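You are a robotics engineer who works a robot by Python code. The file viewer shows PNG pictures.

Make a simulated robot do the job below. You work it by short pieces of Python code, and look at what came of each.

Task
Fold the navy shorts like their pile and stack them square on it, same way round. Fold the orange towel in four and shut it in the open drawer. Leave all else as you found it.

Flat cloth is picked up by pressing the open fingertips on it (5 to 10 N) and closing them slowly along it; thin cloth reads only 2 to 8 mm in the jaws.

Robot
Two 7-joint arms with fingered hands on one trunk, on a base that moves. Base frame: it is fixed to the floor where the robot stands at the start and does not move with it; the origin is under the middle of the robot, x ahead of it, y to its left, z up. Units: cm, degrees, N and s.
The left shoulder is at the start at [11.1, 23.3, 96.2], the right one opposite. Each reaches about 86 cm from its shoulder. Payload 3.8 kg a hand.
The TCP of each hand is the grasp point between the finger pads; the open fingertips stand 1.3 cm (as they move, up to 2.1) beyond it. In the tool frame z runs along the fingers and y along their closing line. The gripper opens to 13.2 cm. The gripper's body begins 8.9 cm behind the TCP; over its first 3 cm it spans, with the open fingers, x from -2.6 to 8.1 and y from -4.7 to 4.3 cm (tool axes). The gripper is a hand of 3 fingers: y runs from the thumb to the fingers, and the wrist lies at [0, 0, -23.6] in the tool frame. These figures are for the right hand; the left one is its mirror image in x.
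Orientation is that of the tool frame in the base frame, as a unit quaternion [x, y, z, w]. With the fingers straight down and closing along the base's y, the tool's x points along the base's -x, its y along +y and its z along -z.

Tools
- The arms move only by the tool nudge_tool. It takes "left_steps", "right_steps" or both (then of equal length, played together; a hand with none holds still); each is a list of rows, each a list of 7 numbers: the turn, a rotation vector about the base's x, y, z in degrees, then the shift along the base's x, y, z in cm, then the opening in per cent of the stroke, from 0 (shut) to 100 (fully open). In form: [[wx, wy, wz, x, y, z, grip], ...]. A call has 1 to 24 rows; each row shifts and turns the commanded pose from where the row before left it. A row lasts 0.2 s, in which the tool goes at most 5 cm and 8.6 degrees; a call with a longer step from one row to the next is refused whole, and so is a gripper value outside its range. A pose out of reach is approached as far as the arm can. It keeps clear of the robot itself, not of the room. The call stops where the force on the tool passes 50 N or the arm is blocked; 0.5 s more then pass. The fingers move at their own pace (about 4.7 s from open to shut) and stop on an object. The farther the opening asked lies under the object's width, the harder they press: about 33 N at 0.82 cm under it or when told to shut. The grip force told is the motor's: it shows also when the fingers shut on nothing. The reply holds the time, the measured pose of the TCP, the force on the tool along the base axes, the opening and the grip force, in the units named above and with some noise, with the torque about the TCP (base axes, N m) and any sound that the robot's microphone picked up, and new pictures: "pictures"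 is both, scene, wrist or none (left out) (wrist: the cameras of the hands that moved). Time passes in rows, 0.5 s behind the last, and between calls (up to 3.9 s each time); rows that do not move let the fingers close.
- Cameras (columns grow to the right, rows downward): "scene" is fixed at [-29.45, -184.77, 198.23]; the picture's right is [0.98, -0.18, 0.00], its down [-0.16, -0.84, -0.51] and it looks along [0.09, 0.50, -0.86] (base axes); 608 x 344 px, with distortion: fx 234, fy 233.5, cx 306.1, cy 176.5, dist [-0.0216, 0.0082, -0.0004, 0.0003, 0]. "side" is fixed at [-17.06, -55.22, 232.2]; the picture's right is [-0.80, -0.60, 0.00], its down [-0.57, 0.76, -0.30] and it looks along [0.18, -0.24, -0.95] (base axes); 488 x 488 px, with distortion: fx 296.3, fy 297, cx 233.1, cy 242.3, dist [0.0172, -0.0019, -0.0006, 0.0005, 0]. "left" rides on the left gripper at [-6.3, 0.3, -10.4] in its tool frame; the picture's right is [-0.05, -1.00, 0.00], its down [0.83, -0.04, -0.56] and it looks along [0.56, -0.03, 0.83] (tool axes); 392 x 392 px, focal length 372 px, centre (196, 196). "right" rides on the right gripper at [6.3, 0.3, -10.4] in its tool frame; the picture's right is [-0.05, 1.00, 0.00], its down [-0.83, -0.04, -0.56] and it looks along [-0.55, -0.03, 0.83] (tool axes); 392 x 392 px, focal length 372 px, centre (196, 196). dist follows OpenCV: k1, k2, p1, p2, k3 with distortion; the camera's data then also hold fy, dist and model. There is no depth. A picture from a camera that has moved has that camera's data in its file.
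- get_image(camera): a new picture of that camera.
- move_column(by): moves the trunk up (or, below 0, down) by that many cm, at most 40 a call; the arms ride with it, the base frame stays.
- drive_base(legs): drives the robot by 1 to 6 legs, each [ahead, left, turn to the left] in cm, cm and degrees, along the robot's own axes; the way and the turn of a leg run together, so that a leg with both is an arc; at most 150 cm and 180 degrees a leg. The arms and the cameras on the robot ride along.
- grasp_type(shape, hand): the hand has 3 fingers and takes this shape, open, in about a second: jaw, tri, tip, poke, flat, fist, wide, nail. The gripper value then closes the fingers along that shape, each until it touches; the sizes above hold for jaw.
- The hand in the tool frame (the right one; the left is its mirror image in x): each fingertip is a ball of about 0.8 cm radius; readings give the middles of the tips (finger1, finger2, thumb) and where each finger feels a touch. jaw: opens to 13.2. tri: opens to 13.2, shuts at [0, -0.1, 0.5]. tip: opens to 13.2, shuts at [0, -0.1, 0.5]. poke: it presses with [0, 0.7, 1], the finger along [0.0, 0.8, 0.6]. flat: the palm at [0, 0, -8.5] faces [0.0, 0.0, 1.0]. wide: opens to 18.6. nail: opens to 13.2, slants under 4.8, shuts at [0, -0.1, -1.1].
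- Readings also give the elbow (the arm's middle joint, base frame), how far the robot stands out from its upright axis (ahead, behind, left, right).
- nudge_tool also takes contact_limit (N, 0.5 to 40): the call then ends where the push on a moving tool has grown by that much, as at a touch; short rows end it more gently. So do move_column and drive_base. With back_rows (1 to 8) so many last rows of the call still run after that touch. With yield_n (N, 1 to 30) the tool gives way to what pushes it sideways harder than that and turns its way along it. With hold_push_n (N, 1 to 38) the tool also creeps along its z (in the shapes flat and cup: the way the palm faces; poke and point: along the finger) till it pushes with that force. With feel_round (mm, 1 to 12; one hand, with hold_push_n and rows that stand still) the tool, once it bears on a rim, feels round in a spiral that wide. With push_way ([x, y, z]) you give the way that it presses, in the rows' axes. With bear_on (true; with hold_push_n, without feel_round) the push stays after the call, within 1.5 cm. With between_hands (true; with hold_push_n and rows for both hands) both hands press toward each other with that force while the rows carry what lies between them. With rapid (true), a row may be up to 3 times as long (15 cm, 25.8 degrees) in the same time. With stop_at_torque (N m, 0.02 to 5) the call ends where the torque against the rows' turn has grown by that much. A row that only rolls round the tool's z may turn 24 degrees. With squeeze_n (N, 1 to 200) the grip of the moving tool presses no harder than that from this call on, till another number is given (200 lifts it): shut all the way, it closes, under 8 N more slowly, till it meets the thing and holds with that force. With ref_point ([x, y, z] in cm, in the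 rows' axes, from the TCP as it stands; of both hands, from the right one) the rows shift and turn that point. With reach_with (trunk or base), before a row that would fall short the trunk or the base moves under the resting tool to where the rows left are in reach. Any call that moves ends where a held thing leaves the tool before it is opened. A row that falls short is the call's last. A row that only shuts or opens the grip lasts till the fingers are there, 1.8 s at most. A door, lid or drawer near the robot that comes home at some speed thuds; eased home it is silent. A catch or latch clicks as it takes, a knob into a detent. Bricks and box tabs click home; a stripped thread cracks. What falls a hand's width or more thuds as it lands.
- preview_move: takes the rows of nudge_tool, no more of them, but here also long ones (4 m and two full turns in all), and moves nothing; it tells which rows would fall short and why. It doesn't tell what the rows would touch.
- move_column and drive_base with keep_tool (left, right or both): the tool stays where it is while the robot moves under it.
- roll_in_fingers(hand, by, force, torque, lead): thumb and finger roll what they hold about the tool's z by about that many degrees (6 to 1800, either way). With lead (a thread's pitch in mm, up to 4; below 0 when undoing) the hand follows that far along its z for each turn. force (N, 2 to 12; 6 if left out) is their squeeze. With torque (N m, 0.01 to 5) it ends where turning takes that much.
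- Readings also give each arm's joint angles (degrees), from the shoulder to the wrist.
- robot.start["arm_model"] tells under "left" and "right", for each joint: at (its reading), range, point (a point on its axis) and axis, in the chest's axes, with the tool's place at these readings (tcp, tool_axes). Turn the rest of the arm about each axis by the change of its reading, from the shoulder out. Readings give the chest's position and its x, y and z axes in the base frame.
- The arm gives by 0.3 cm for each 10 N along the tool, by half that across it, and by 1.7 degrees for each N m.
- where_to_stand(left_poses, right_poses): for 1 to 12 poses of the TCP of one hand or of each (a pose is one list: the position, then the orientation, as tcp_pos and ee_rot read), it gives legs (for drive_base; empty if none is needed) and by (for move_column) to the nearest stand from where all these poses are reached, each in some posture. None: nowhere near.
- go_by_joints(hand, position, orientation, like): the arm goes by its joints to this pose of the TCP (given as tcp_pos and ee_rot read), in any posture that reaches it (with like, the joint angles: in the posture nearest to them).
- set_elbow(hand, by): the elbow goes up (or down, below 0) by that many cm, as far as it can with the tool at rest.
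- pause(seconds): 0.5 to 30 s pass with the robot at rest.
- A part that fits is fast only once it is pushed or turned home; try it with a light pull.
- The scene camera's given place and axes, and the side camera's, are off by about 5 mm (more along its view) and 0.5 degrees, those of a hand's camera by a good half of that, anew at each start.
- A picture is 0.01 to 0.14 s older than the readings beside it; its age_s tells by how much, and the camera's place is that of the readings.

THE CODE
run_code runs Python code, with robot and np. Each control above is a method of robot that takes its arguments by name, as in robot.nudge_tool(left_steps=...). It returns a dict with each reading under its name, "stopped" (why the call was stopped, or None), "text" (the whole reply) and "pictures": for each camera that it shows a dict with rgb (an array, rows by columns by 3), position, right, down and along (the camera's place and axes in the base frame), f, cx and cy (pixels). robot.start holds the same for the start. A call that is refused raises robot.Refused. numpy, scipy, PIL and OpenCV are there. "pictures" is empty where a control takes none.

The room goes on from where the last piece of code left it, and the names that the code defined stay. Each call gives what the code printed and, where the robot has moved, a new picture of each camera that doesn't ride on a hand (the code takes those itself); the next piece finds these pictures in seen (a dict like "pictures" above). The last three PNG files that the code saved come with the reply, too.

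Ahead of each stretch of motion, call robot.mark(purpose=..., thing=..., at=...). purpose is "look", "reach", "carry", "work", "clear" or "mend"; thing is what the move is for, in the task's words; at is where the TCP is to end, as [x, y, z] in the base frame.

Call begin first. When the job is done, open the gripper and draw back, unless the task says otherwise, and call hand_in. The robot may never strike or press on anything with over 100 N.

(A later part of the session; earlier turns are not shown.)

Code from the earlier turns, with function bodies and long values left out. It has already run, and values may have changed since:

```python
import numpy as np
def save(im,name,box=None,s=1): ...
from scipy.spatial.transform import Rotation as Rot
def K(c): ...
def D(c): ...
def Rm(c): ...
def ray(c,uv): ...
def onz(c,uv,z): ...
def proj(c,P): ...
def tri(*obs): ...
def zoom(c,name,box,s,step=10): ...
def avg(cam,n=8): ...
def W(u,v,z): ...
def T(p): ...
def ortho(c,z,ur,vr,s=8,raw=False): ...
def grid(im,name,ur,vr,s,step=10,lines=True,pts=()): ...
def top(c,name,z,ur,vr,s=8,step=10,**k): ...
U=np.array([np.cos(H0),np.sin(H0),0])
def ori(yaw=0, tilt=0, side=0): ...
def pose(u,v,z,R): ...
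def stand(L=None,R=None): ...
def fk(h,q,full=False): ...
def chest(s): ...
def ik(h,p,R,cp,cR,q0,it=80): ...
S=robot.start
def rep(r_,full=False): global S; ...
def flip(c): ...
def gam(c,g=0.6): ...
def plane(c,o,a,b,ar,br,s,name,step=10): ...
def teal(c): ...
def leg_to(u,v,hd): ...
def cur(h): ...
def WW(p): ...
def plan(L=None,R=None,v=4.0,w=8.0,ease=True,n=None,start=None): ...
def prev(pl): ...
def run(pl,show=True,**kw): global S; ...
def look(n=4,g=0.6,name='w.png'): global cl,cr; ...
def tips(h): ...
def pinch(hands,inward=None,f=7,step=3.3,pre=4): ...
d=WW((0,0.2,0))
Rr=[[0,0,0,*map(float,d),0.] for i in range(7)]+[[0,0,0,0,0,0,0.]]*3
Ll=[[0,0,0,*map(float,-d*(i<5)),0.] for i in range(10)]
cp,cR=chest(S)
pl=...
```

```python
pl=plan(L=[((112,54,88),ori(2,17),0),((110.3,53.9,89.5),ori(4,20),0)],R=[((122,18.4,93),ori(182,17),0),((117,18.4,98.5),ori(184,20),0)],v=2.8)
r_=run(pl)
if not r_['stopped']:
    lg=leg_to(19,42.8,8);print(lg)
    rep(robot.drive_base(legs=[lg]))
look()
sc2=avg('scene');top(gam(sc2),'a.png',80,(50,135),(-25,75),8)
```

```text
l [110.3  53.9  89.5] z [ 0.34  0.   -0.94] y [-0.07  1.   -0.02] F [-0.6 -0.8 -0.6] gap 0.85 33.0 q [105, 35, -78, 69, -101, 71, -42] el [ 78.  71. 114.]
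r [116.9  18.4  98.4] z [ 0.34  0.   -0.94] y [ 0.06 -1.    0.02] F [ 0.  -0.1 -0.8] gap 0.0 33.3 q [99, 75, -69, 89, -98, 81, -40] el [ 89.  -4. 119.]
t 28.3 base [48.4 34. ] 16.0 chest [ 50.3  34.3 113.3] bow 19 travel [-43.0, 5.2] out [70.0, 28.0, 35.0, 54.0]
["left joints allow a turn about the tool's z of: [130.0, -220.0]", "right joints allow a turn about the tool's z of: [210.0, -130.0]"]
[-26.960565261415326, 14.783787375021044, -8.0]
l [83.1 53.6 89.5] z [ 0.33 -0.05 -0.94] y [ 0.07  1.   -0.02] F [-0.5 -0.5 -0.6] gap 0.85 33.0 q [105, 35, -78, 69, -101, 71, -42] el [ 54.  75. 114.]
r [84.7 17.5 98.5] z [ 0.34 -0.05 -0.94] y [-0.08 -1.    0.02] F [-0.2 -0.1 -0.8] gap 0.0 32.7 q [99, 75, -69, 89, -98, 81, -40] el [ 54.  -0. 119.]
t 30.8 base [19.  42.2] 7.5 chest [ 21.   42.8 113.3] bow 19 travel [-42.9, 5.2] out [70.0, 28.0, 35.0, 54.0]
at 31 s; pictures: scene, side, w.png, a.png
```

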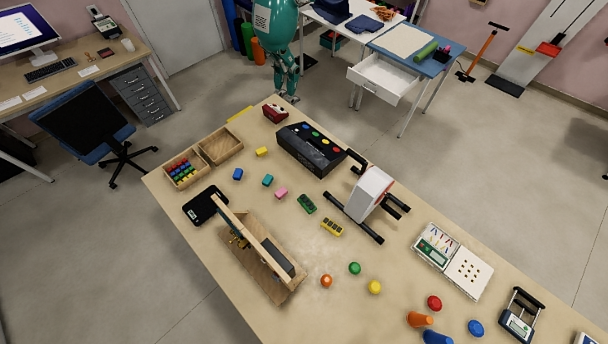

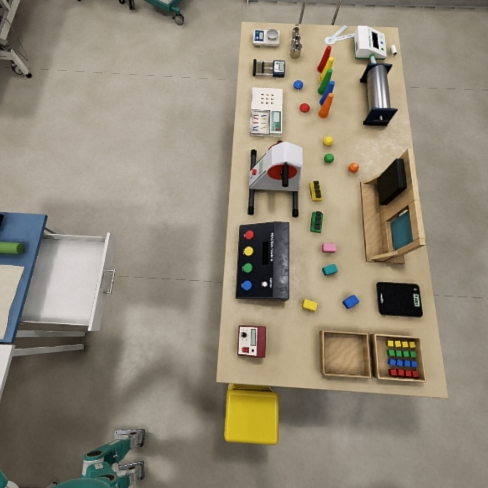

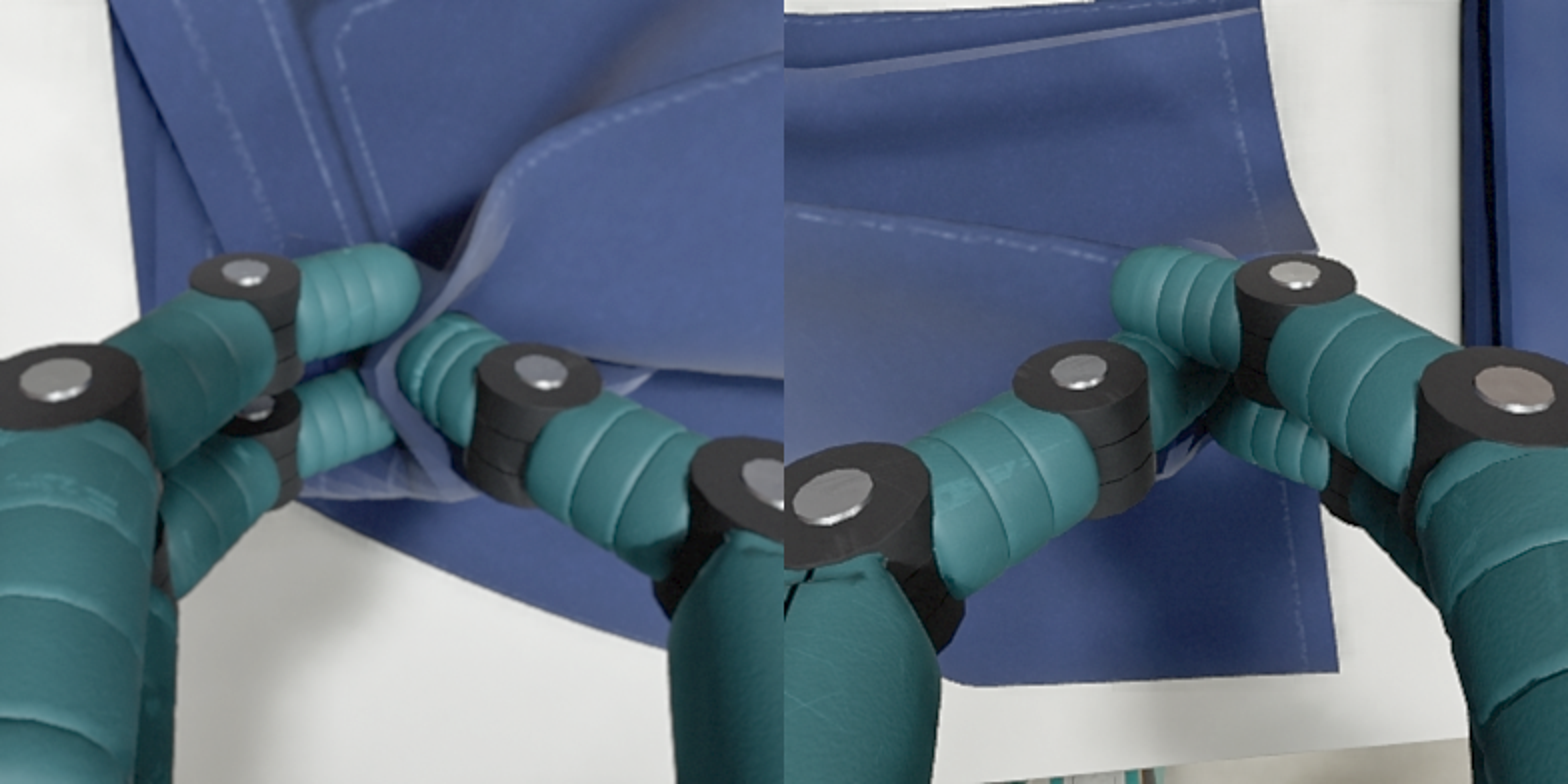

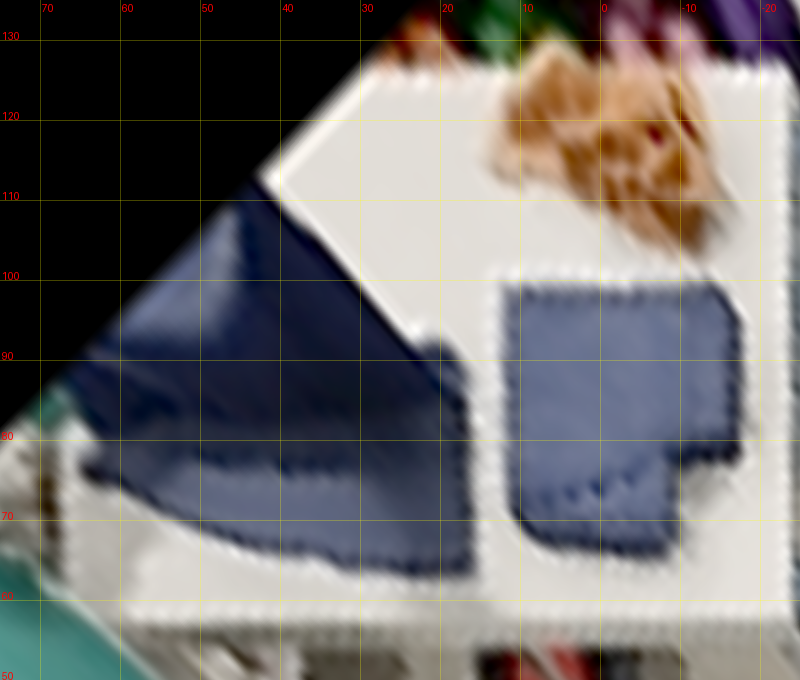

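```python
top(gam(cr),'b.png',80.5,(58,100),(0,40),16,2,pts=tips('right'))
for t in (50,65,80):
    pl=plan(L=[((80.5,53.8,87.5),ori(0,20+(t-20)*.6),0),((77.5,54,84),ori(0,t),0)],R=[((73,18,93),ori(180,20+(t-20)*.6),0),((65.5,18,84),ori(180,t),0)],v=2.8)
    print(t);prev(pl)
```

```text
50
11 rows: right hand would fall short: row 10, 11 (row 10: joint 4, 5 at its end (1 is at the shoulder); short by 0.9 cm and 1.0 degrees; another posture of the arm reaches the last pose; with reach_with the robot looks for a place from which the rows are in reach)
left fingertips at the last pose, as now bent (base frame): [[34.9, 89.1, 84.7], [33.6, 88.3, 82.9], [34.8, 87.5, 84.0]]
right fingertips at the last pose, as now bent (base frame): [[45.1, 52.1, 84.7], [44.6, 50.2, 82.8], [44.6, 51.6, 83.8]]
65
11 rows: right hand would fall short: row 8, 9, 10, 11 (row 8: joint 4, 5 at its end (1 is at the shoulder); short by 1.0 cm and 2.0 degrees; another posture of the arm reaches the last pose; with reach_with the robot looks for a place from which the rows are in reach)
left fingertips at the last pose, as now bent (base frame): [[34.7, 89.0, 84.9], [33.8, 88.5, 82.8], [34.8, 87.5, 84.0]]
right fingertips at the last pose, as now bent (base frame): [[44.9, 52.0, 85.0], [44.9, 50.3, 82.7], [44.6, 51.6, 83.9]]
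80
11 rows: left hand would fall short: row 10 (row 10: joint 3, 5 at its end (1 is at the shoulder); short by 1.0 cm and 5.0 degrees; another posture of the arm reaches the last pose; with reach_with the robot looks for a place from which the rows are in reach)
right hand would fall short: row 7, 8, 9, 10, 11 (row 7: joint 4, 5 at its end (1 is at the shoulder); short by 2.3 cm and 5.0 degrees; another posture of the arm reaches the last pose; with reach_with the robot looks for a place from which the rows are in reach)
left fingertips at the last pose, as now bent (base frame): [[34.5, 88.9, 85.1], [34.1, 88.6, 82.7], [34.8, 87.5, 84.0]]
right fingertips at the last pose, as now bent (base frame): [[44.7, 51.9, 85.1], [45.2, 50.5, 82.7], [44.6, 51.6, 83.9]]
at 31 s; pictures: scene, side, b.png
```

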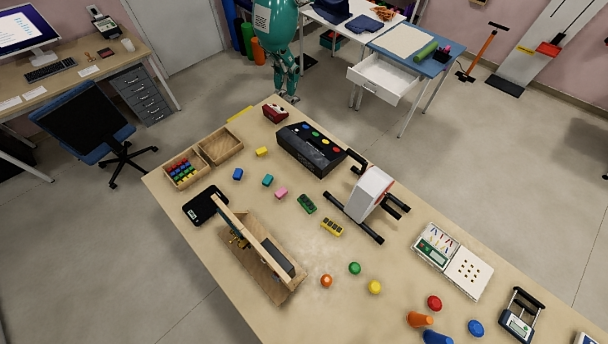

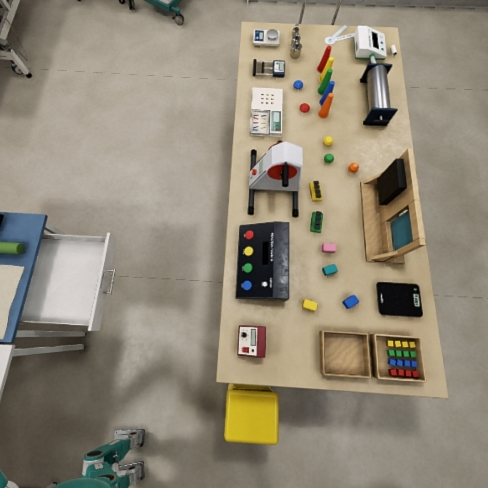

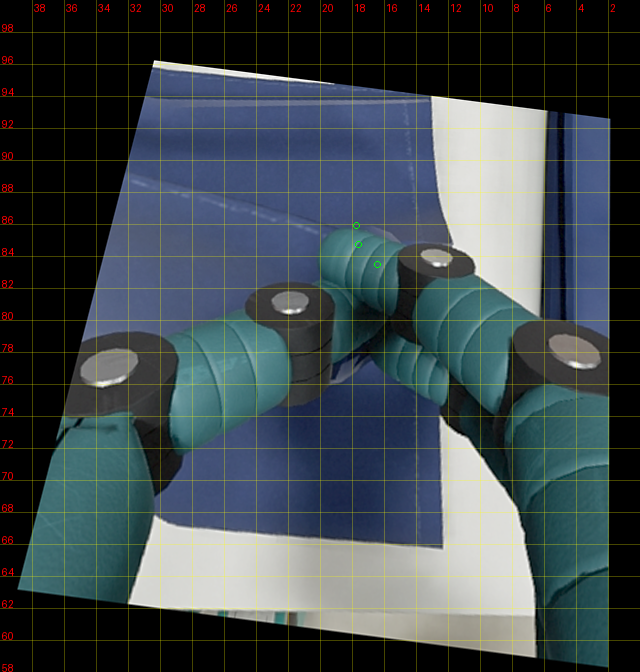

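```python
def Rz(a): return Rot.from_euler('z',a,degrees=True)
for t,y in ((65,20),(65,30),(75,30),(75,40)):
    pl=plan(L=[((80.5,53.8,87.5),Rz(-5)*ori(0,20+(t-20)*.6),0),((77.5,54,84),Rz(-10)*ori(0,t),0)],R=[((73,18,93),Rz(y*.6)*ori(180,20+(t-20)*.6),0),((65.5,18,84),Rz(y)*ori(180,t),0)],v=2.8)
    print(t,y);print(robot.preview_move(**pl)['text'].split('left fingertips')[0])
```

```text
65 20
left hand would fall short: row 9, 10, 11 (row 9: joint 5 at its end (1 is at the shoulder); short by 0.9 cm and 4.0 degrees; another posture of the arm reaches the last pose; with reach_with the robot looks for a place from which the rows are in reach)

65 30
left hand would fall short: row 9, 10, 11 (row 9: joint 5 at its end (1 is at the shoulder); short by 0.9 cm and 4.0 degrees; another posture of the arm reaches the last pose; with reach_with the robot looks for a place from which the rows are in reach)

75 30
left hand would fall short: row 8, 9, 10, 11 (row 8: joint 5 at its end (1 is at the shoulder); short by 0.9 cm and 5.0 degrees; another posture of the arm reaches the last pose; with reach_with the robot looks for a place from which the rows are in reach)

75 40
left hand would fall short: row 9, 10, 11, 12 (row 9: joint 5 at its end (1 is at the shoulder); short by 0.9 cm and 5.0 degrees; another posture of the arm reaches the last pose; with reach_with the robot looks for a place from which the rows are in reach)
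at 31 s; pictures: scene, side
```

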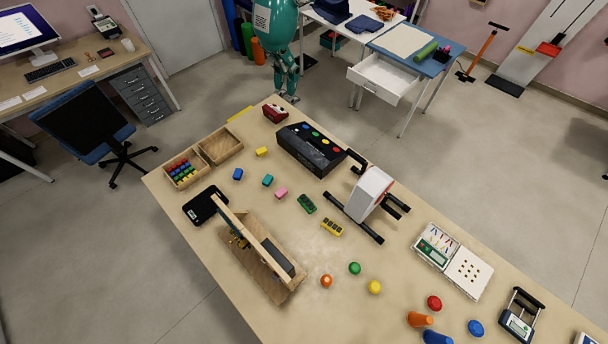

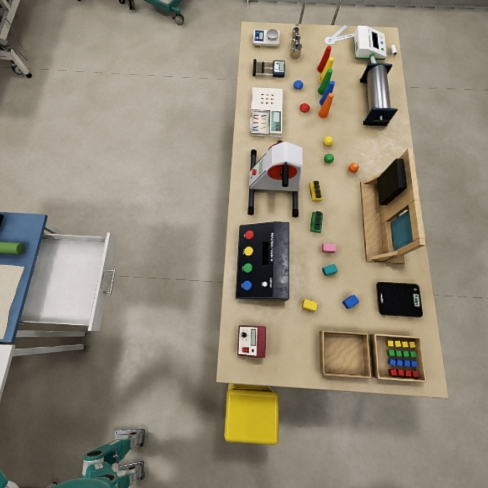

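```python
pl=plan(L=[((81.8,53.8,87.8),Rz(2)*ori(0,52),0),((80.3,54,85),Rz(5)*ori(0,72),0)],R=[((75,18,93),Rz(14)*ori(180,52),0),((69,18.1,85.5),Rz(22)*ori(180,72),0)],v=2.8)
tx=robot.preview_move(**pl)['text'];print(tx.split('left fingertips')[0])
if 'every row' in tx:
    run(pl);look()
    sc2=avg('scene');zoom(gam(sc2),'a.png',(290,0,390,50),10)
```

```text
every row is in reach

l [80.3 54.  84.9] z [ 0.95  0.08 -0.31] y [-0.09  1.   -0.  ] F [-2.3 -0.4 -0.4] gap 0.83 32.9 q [120, 21, -135, 100, -164, 76, 60] el [ 54.  66. 118.]
r [69.  18.  85.4] z [ 0.88  0.35 -0.31] y [ 0.37 -0.93 -0.  ] F [-0.9  0.  -1.3] gap 0.0 33.2 q [-5, 47, 1, 131, -164, 27, -61] el [22. -6. 92.]
t 34.3 base [19.  42.2] 7.5 chest [ 21.   42.8 113.3] bow 19 travel [-42.9, 5.2] out [64.0, 28.0, 30.0, 56.0]
["left joints allow a turn about the tool's z of: [240.0, -110.0]", "right joints allow a turn about the tool's z of: [180.0, -110.0]"]
at 35 s; pictures: scene, side, w.png, a.png
```

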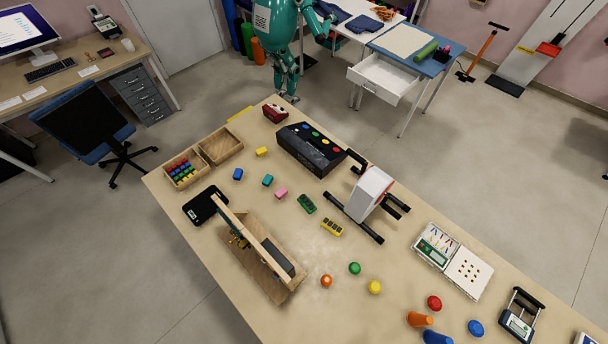

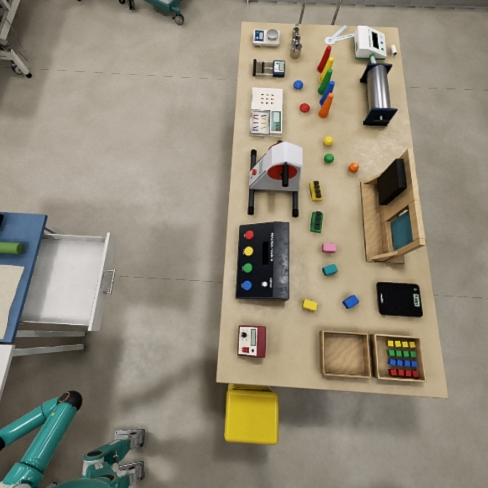

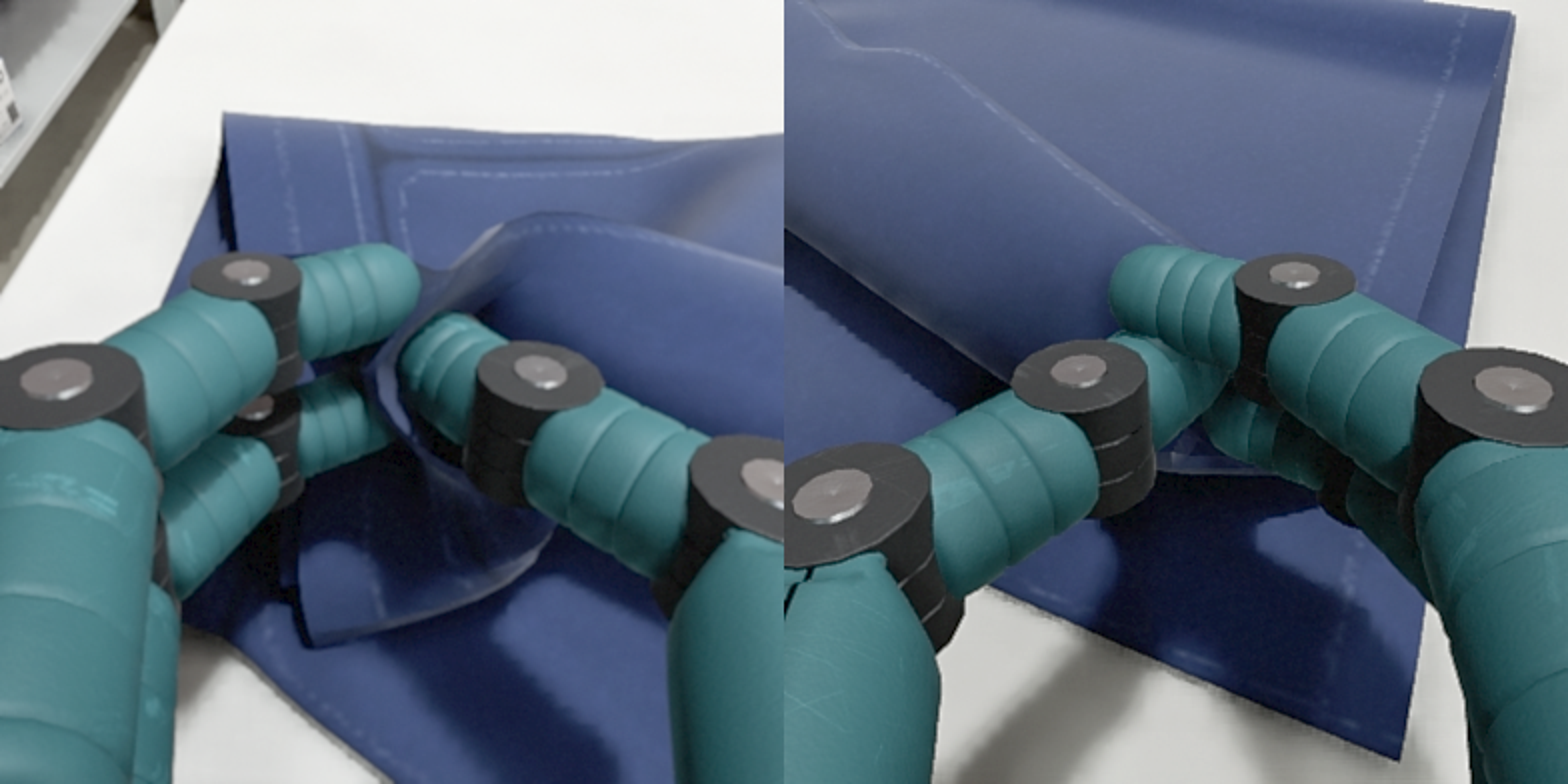

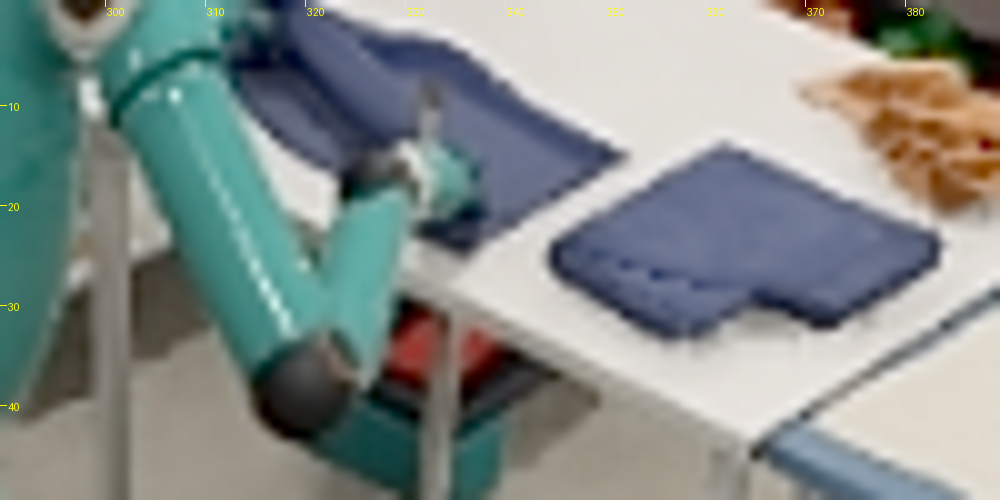

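```python
top(gam(cr),'b.png',81,(60,105),(5,50),16,2,pts=tips('right'))
top(gam(cl),'c.png',81,(66,105),(35,70),16,2,pts=tips('left'))
print(T(cl['position']),T(cr['position']))
```

```text
[72.37488026 53.60890978 94.14      ] [61.73880631 14.74753524 94.7       ]
at 35 s; pictures: b.png, c.png
```

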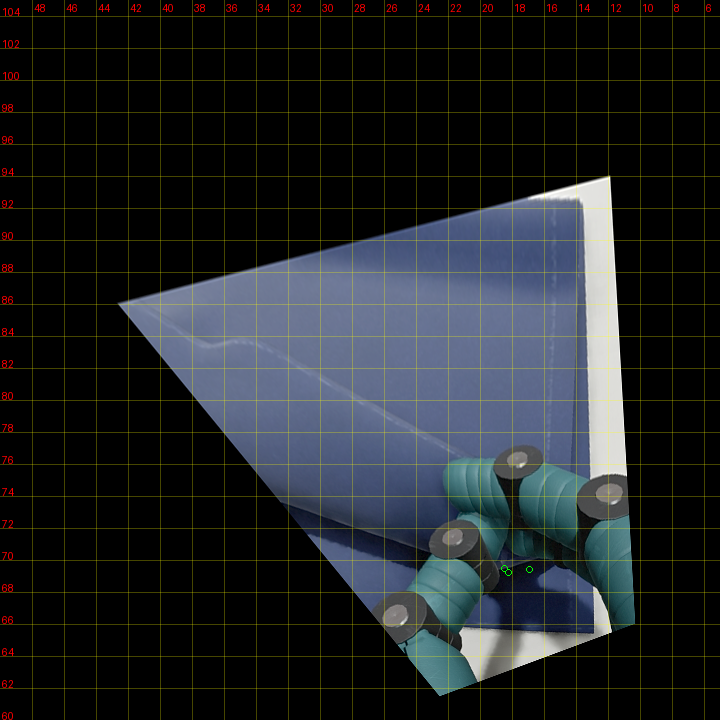

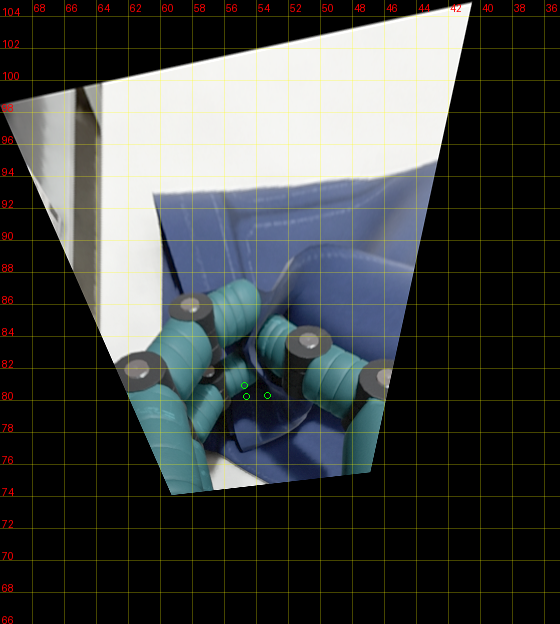

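```python
def pv(pl):
    N=len(next(iter(pl.values())))
    if N>24:
        k=int(np.ceil(N/24));q={}
        for h,rows in pl.items():
            q[h]=[]
            for i in range(0,N,k):
                ch=np.array(rows[i:i+k]);r_=Rot.identity()
                for x in ch: r_=Rot.from_rotvec(np.radians(x[:3]))*r_
                q[h].append([*map(float,np.degrees(r_.as_rotvec())),*map(float,ch[:,3:6].sum(0)),float(ch[-1,6])])
        pl=q
    tx=robot.preview_move(**pl)['text']
    tx='\n'.join(x for x in tx.split('\n') if 'fingertips' not in x).replace('; with reach_with the robot looks for a place from which the rows are in reach','')
    print(N,tx);return 'every row' in tx
for t in (95,110,125):
  for y in (5,20,35):
    pl=plan(L=[((93.5,54,101.3),Rz(y)*ori(0,t),0),((98,54,98),Rz(y)*ori(0,t),0)],R=[((84,18.3,99.5),Rz(20)*ori(180,t),0),((86.5,18.3,101.5),Rz(20)*ori(180,t),0)],v=3)
    print(t,y);pv(pl)
```

```text
95 5
11 every row is in reach
95 20
11 every row is in reach
95 35
11 left hand would fall short: row 10, 11 (row 10: the arm is stretched; short by 1.6 cm and 0.0 degrees; the last pose is in reach with the trunk moved by -5.0 cm)
110 5
11 left hand would fall short: row 7, 8, 10 (row 7: joint 3, 5 at its end (1 is at the shoulder); short by 2.1 cm and 5.0 degrees; another posture of the arm reaches the last pose)
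110 20
11 left hand would fall short: row 11 (row 11: joint 5 at its end (1 is at the shoulder); short by 1.2 cm and 0.0 degrees; the last pose is in reach with the trunk moved by -10.0 cm)
110 35
11 left hand would fall short: row 9, 10, 11 (row 9: the arm is stretched; short by 1.5 cm and 1.0 degrees; the last pose is in reach with the trunk moved by -10.0 cm)
125 5
11 left hand would fall short: row 5, 6, 7, 8, 9, 11 (row 5: joint 3, 5 at its end (1 is at the shoulder); short by 1.6 cm and 5.0 degrees; the last pose is in reach with the trunk moved by -15.0 cm)
125 20
11 left hand would fall short: row 8, 9, 10, 11 (row 8: joint 3, 5 at its end (1 is at the shoulder); short by 0.9 cm and 3.0 degrees; the last pose is in reach with the trunk moved by -20.0 cm)
125 35
11 left hand would fall short: row 8, 9, 10, 11 (row 8: the arm is stretched; short by 0.8 cm and 3.0 degrees; the last pose is in reach with the trunk moved by -30.0 cm)
at 35 s; pictures: scene, side
```

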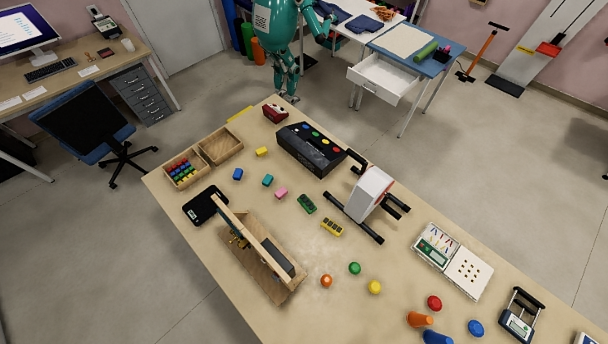

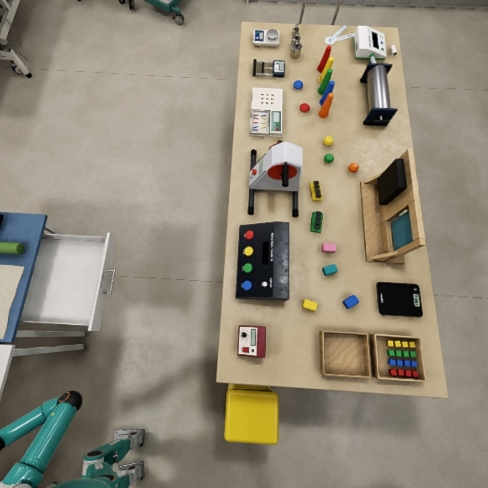

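```python
robot.mark(purpose='mend',thing='navy shorts',at=list(W(98,54,98)))
pl=plan(L=[((93.5,54.2,101.3),Rz(14)*ori(0,102),0),((98,54.2,98),Rz(14)*ori(0,102),0)],R=[((84,18.2,100),Rz(15)*ori(180,118),0),((87,18.2,102),Rz(15)*ori(180,122),0)],v=3.5)
if pv(pl):
    run(pl);look()
    sc2=avg('scene');zoom(gam(sc2),'a.png',(290,0,390,50),10)
```

```text
10 every row is in reach
l [98.  54.2 98.1] z [0.95 0.24 0.21] y [-0.25  0.97  0.  ] F [-2.7  0.1 -0.8] gap 0.83 33.2 q [110, 5, -139, 40, -164, 66, 53] el [ 54.  60. 110.]
r [ 87.   18.2 102.1] z [0.82 0.22 0.53] y [ 0.26 -0.97  0.  ] F [-1.3  2.1 -2.3] gap 0.0 33.2 q [30, 32, -1, 93, -139, -20, -100] el [39.  5. 86.]
t 37.3 base [19.  42.2] 7.5 chest [ 21.   42.7 113.3] bow 19 travel [-42.9, 5.2] out [82.0, 28.0, 32.0, 47.0]
["left joints allow a turn about the tool's z of: [220.0, -120.0]", "right joints allow a turn about the tool's z of: [290.0, -90.0]"]
at 38 s; pictures: scene, side, w.png, a.png
```

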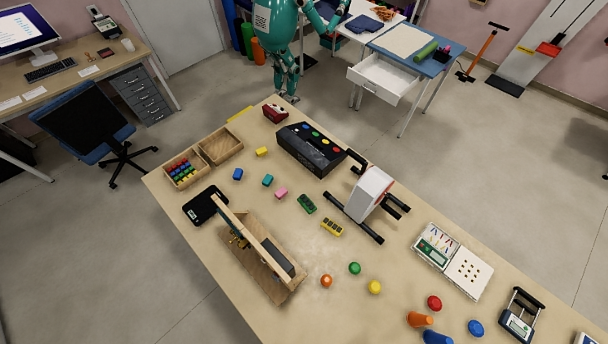

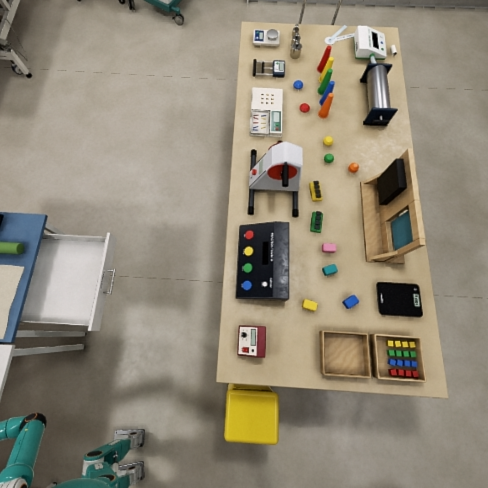

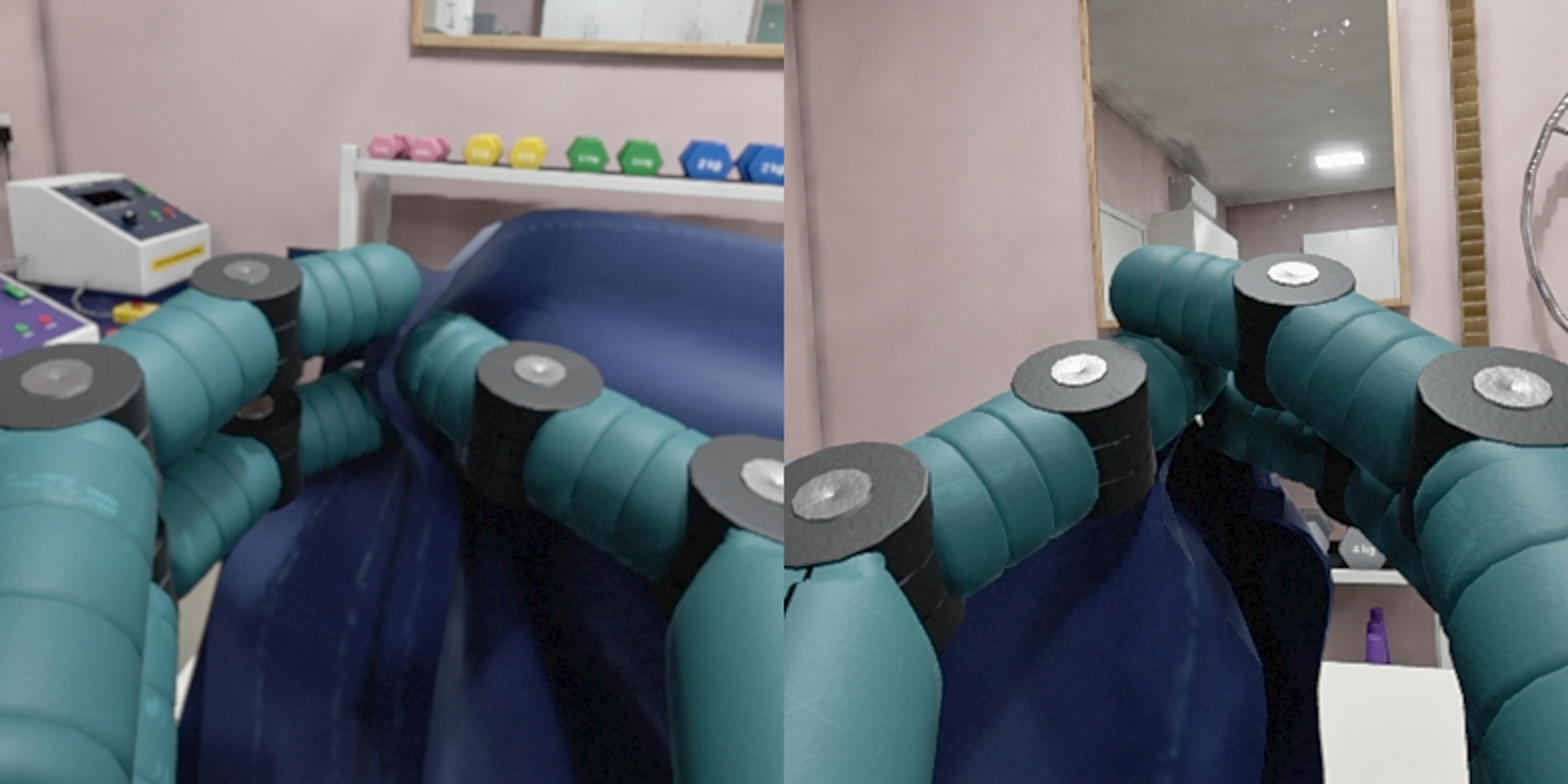

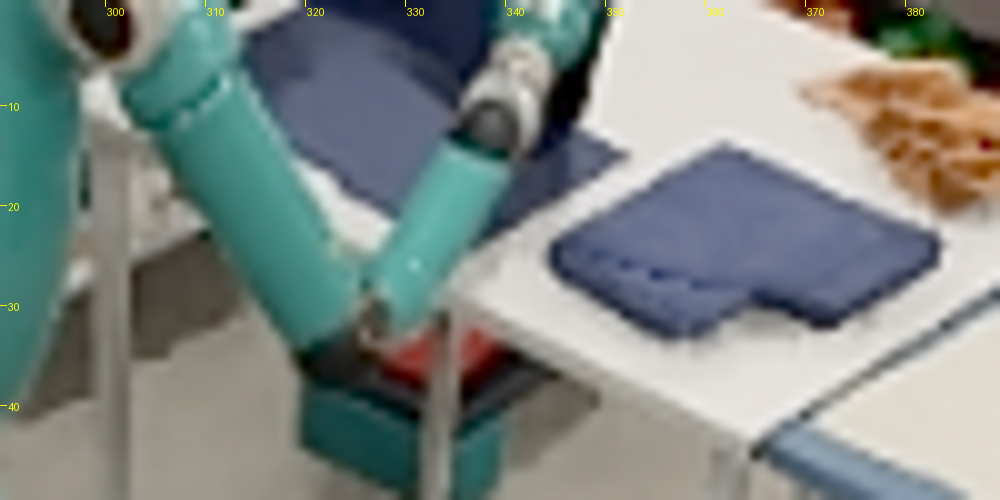

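```python
robot.mark(purpose='work',thing='navy shorts',at=list(W(68,18.2,84)))
pl=plan(L=[((88.5,54.2,91.5),Rz(14)*ori(0,92),0),((80.5,54.2,84.3),Rz(10)*ori(0,74),0)],R=[((77.5,18.2,93.5),Rz(20)*ori(180,100),0),((68.2,18.2,84.3),Rz(24)*ori(180,76),0)],v=2.8)
if pv(pl):
    run(pl);look()
    top(gam(cr),'b.png',81,(60,105),(5,50),16,2,pts=tips('right'))
    top(gam(cl),'c.png',81,(66,105),(35,70),16,2,pts=tips('left'))
```

```text
11 every row is in reach
l [80.5 54.2 84.3] z [ 0.95  0.17 -0.28] y [-0.17  0.99  0.  ] F [-1.9  0.2 -0.5] gap 0.83 33.2 q [119, 17, -135, 96, -159, 79, 61] el [ 55.  65. 117.]
r [68.2 18.2 84.2] z [ 0.89  0.4  -0.23] y [ 0.41 -0.91  0.  ] F [-0.9  0.3 -1.4] gap 0.0 33.4 q [-7, 32, 7, 127, -137, 23, -100] el [19.  0. 87.]
t 41.1 base [19.  42.2] 7.5 chest [ 21.   42.7 113.4] bow 19 travel [-42.9, 5.2] out [65.0, 28.0, 31.0, 49.0]
["left joints allow a turn about the tool's z of: [240.0, -120.0]", "right joints allow a turn about the tool's z of: [150.0, -100.0]"]
at 41 s; pictures: scene, side, w.png, b.png, c.png
```

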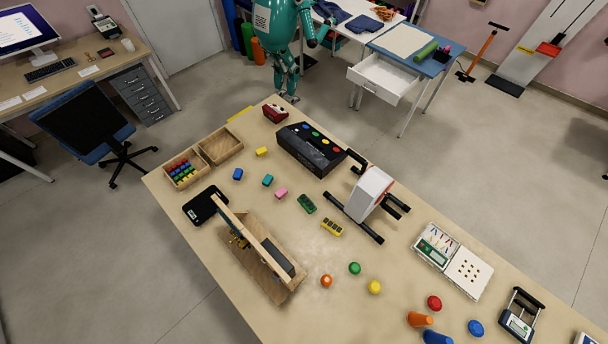

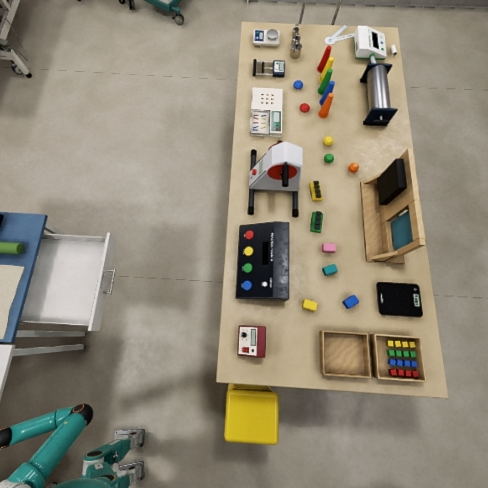

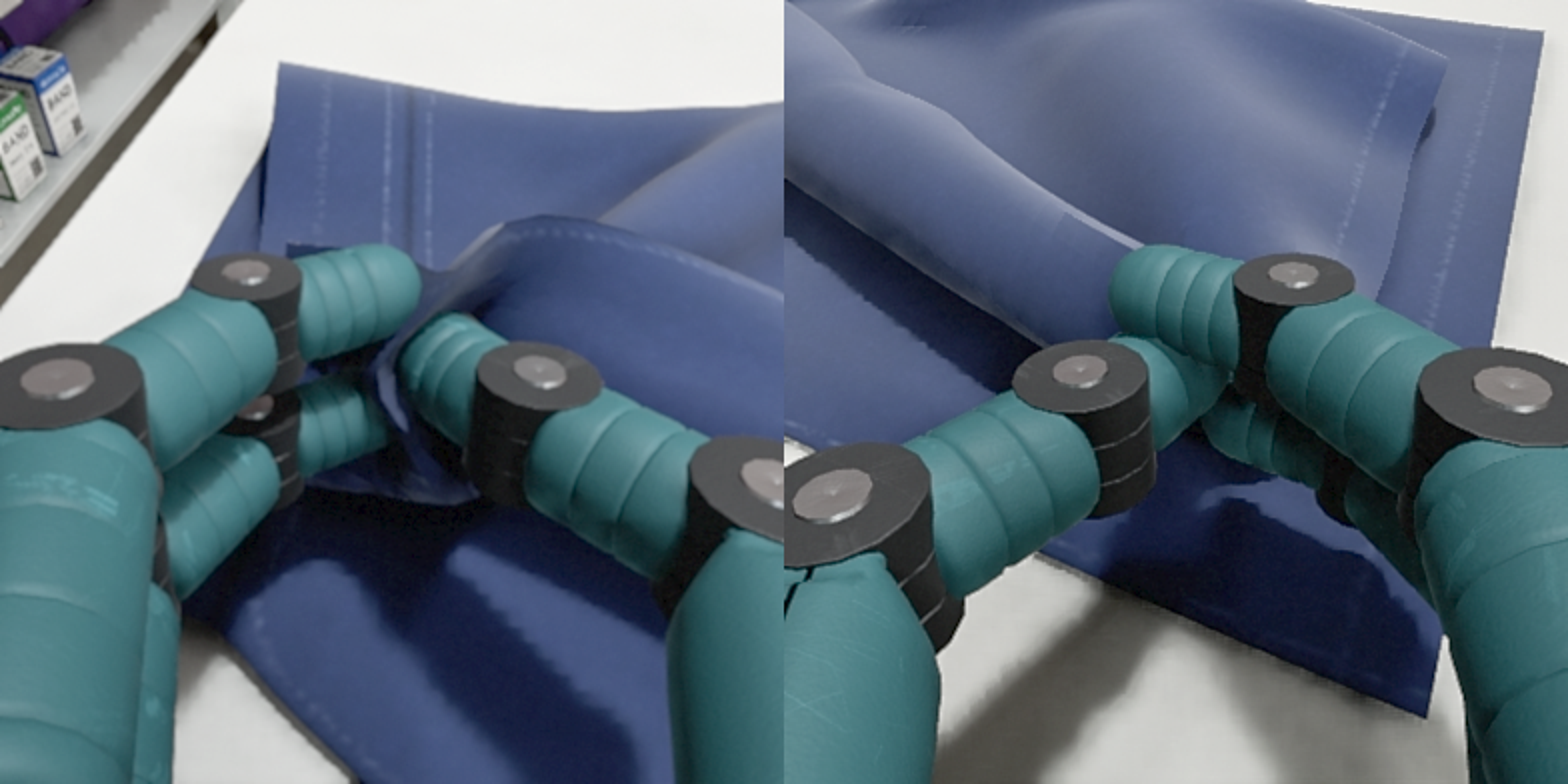

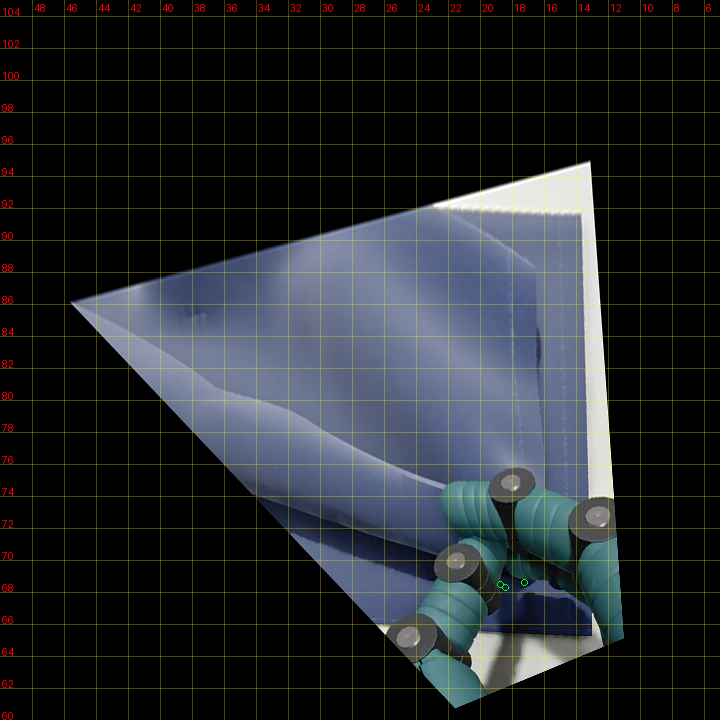

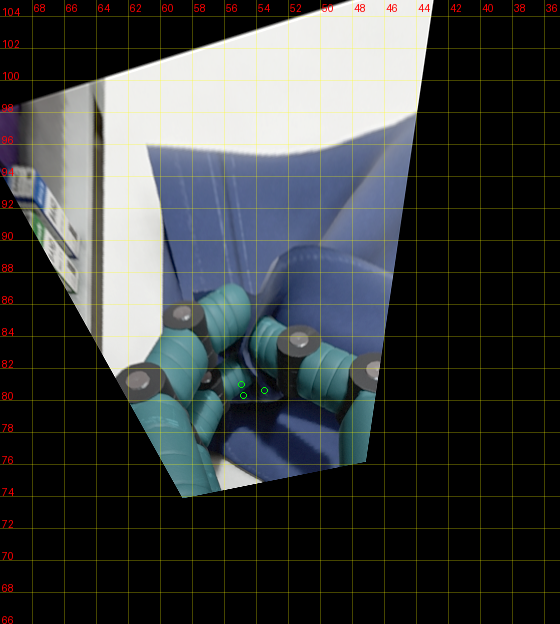

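```python
robot.mark(purpose='clear',thing='navy shorts',at=list(W(72,16,104)))
pl=plan(L=[((79.3,54.4,83.8),None,0),((78.3,55.2,83.6),None,30),((73,55,86),Rz(8)*ori(0,70),45),((74,52,96),Rz(0)*ori(0,55),60),((84,48,112),ori(0,38),80)],
        R=[((67.4,17.8,83.8),None,0),((66.4,16.8,83.6),None,30),((62,14.5,86.5),Rz(24)*ori(180,70),45),((66,16,97),Rz(18)*ori(180,55),60),((79,21,112),ori(180,38),80)],v=4)
if pv(pl):
    run(pl);look()
def both(name,z,ur,vr,s=12,step=5,g=0.6,pts=()):
    a=ortho(gam(cl,g),z,ur,vr,s);b=ortho(gam(cr,g),z,ur,vr,s)
    grid(a,'ol.png',ur,vr,s,step,pts=pts);grid(b,'or.png',ur,vr,s,step,pts=pts)
both('',80.8,(58,108),(0,70),14)
```

```text
18 right hand would fall short: row 11, 12, 13, 14 (row 11: joint 4 at its end (1 is at the shoulder); short by 3.0 cm and 4.0 degrees; another posture of the arm reaches the last pose)
at 41 s; pictures: scene, side, ol.png, or.png
```

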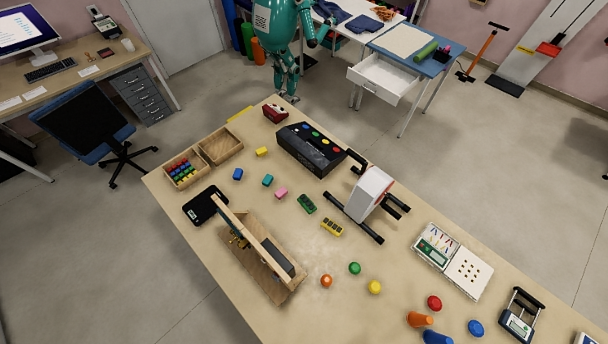

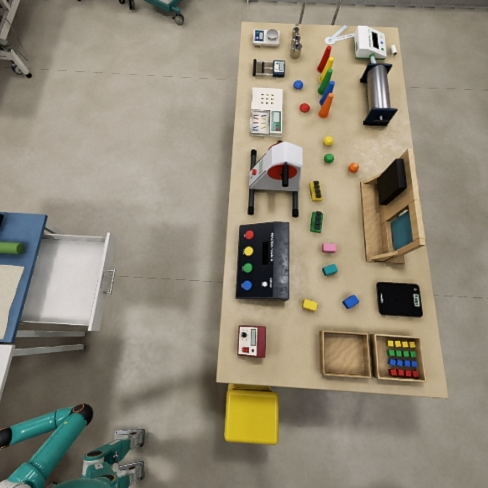

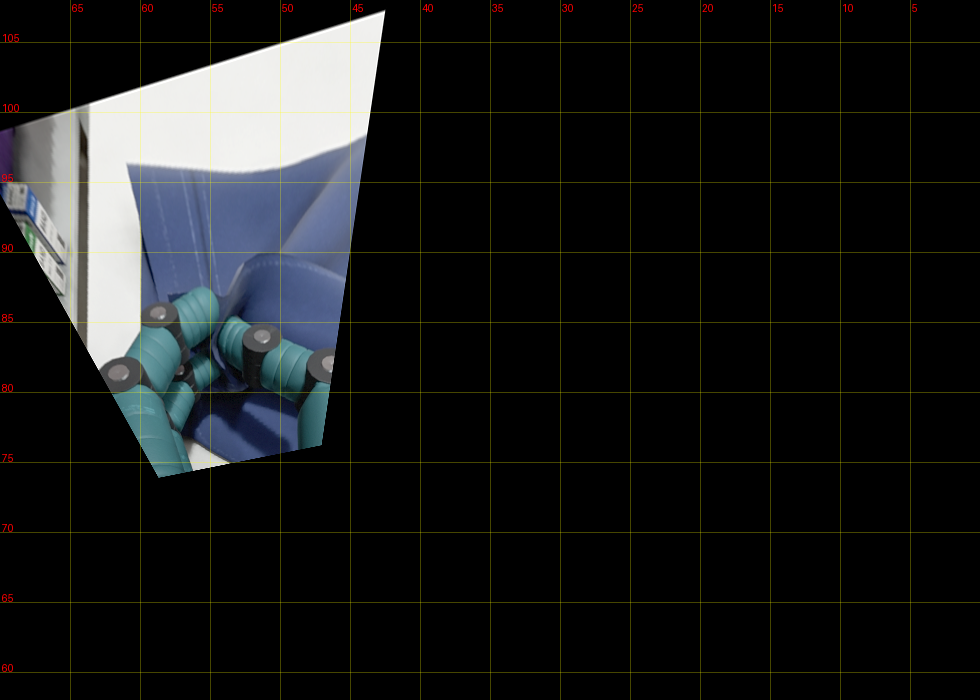

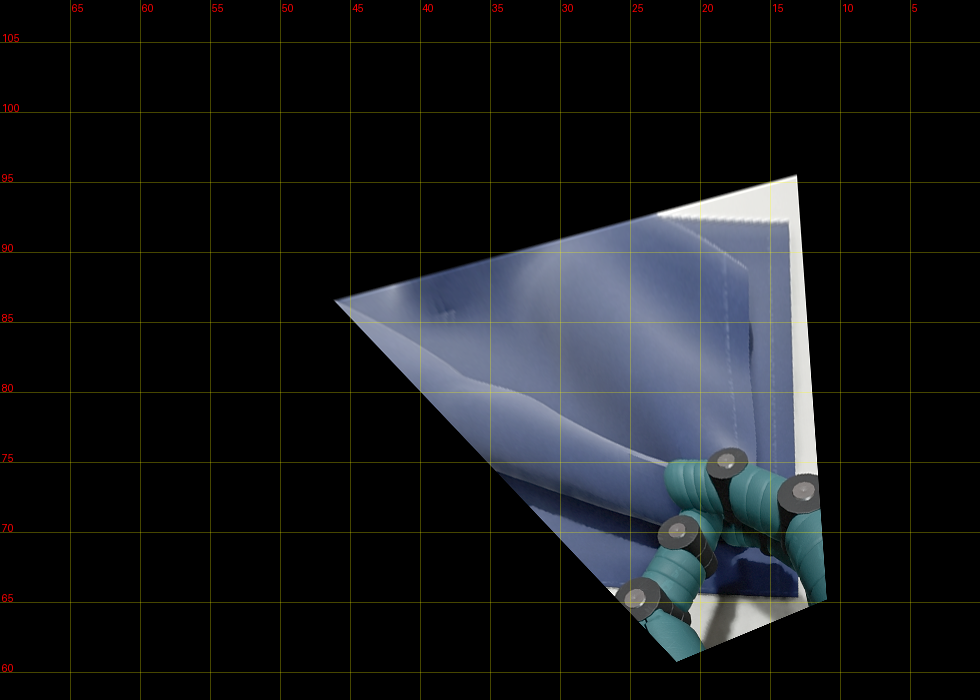

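```python
pl=plan(L=[((79.3,54.4,83.8),None,0),((78.3,55.2,83.6),None,30),((74,55,86),Rz(8)*ori(0,70),45),((77,52,97),Rz(0)*ori(0,55),60),((86,48,114),ori(0,38),80)],
        R=[((67.4,17.8,83.8),None,0),((66.4,16.8,83.6),None,30),((63,14.5,86.5),Rz(26)*ori(180,70),45),((71,16,98),Rz(22)*ori(180,52),60),((83,22,114),Rz(5)*ori(180,36),80)],v=4)
if pv(pl):
    run(pl);look()
    both('',80.8,(58,108),(0,70),14)
```

```text
19 every row is in reach
l [ 86.  48. 114.] z [ 0.61 -0.01 -0.79] y [ 0.  1. -0.] F [-1.2  0.1 -0.4] gap 10.63 0.1 q [144, 32, -109, 65, -75, 59, -35] el [ 49.  68. 134.]
r [ 83.1  22.  114. ] z [ 0.58  0.05 -0.81] y [ 0.09 -1.   -0.  ] F [-0.4 -0.6 -0.6] gap 10.44 0.1 q [90, 68, -28, 98, -113, 101, -47] el [ 55.   1. 116.]
t 46.0 base [19.  42.2] 7.5 chest [ 21.   42.7 113.4] bow 19 travel [-42.9, 5.2] out [71.0, 28.0, 30.0, 54.0]
["left joints allow a turn about the tool's z of: [130.0, -220.0]", "right joints allow a turn about the tool's z of: [220.0, -130.0]"]
at 46 s; pictures: scene, side, w.png, ol.png, or.png
```

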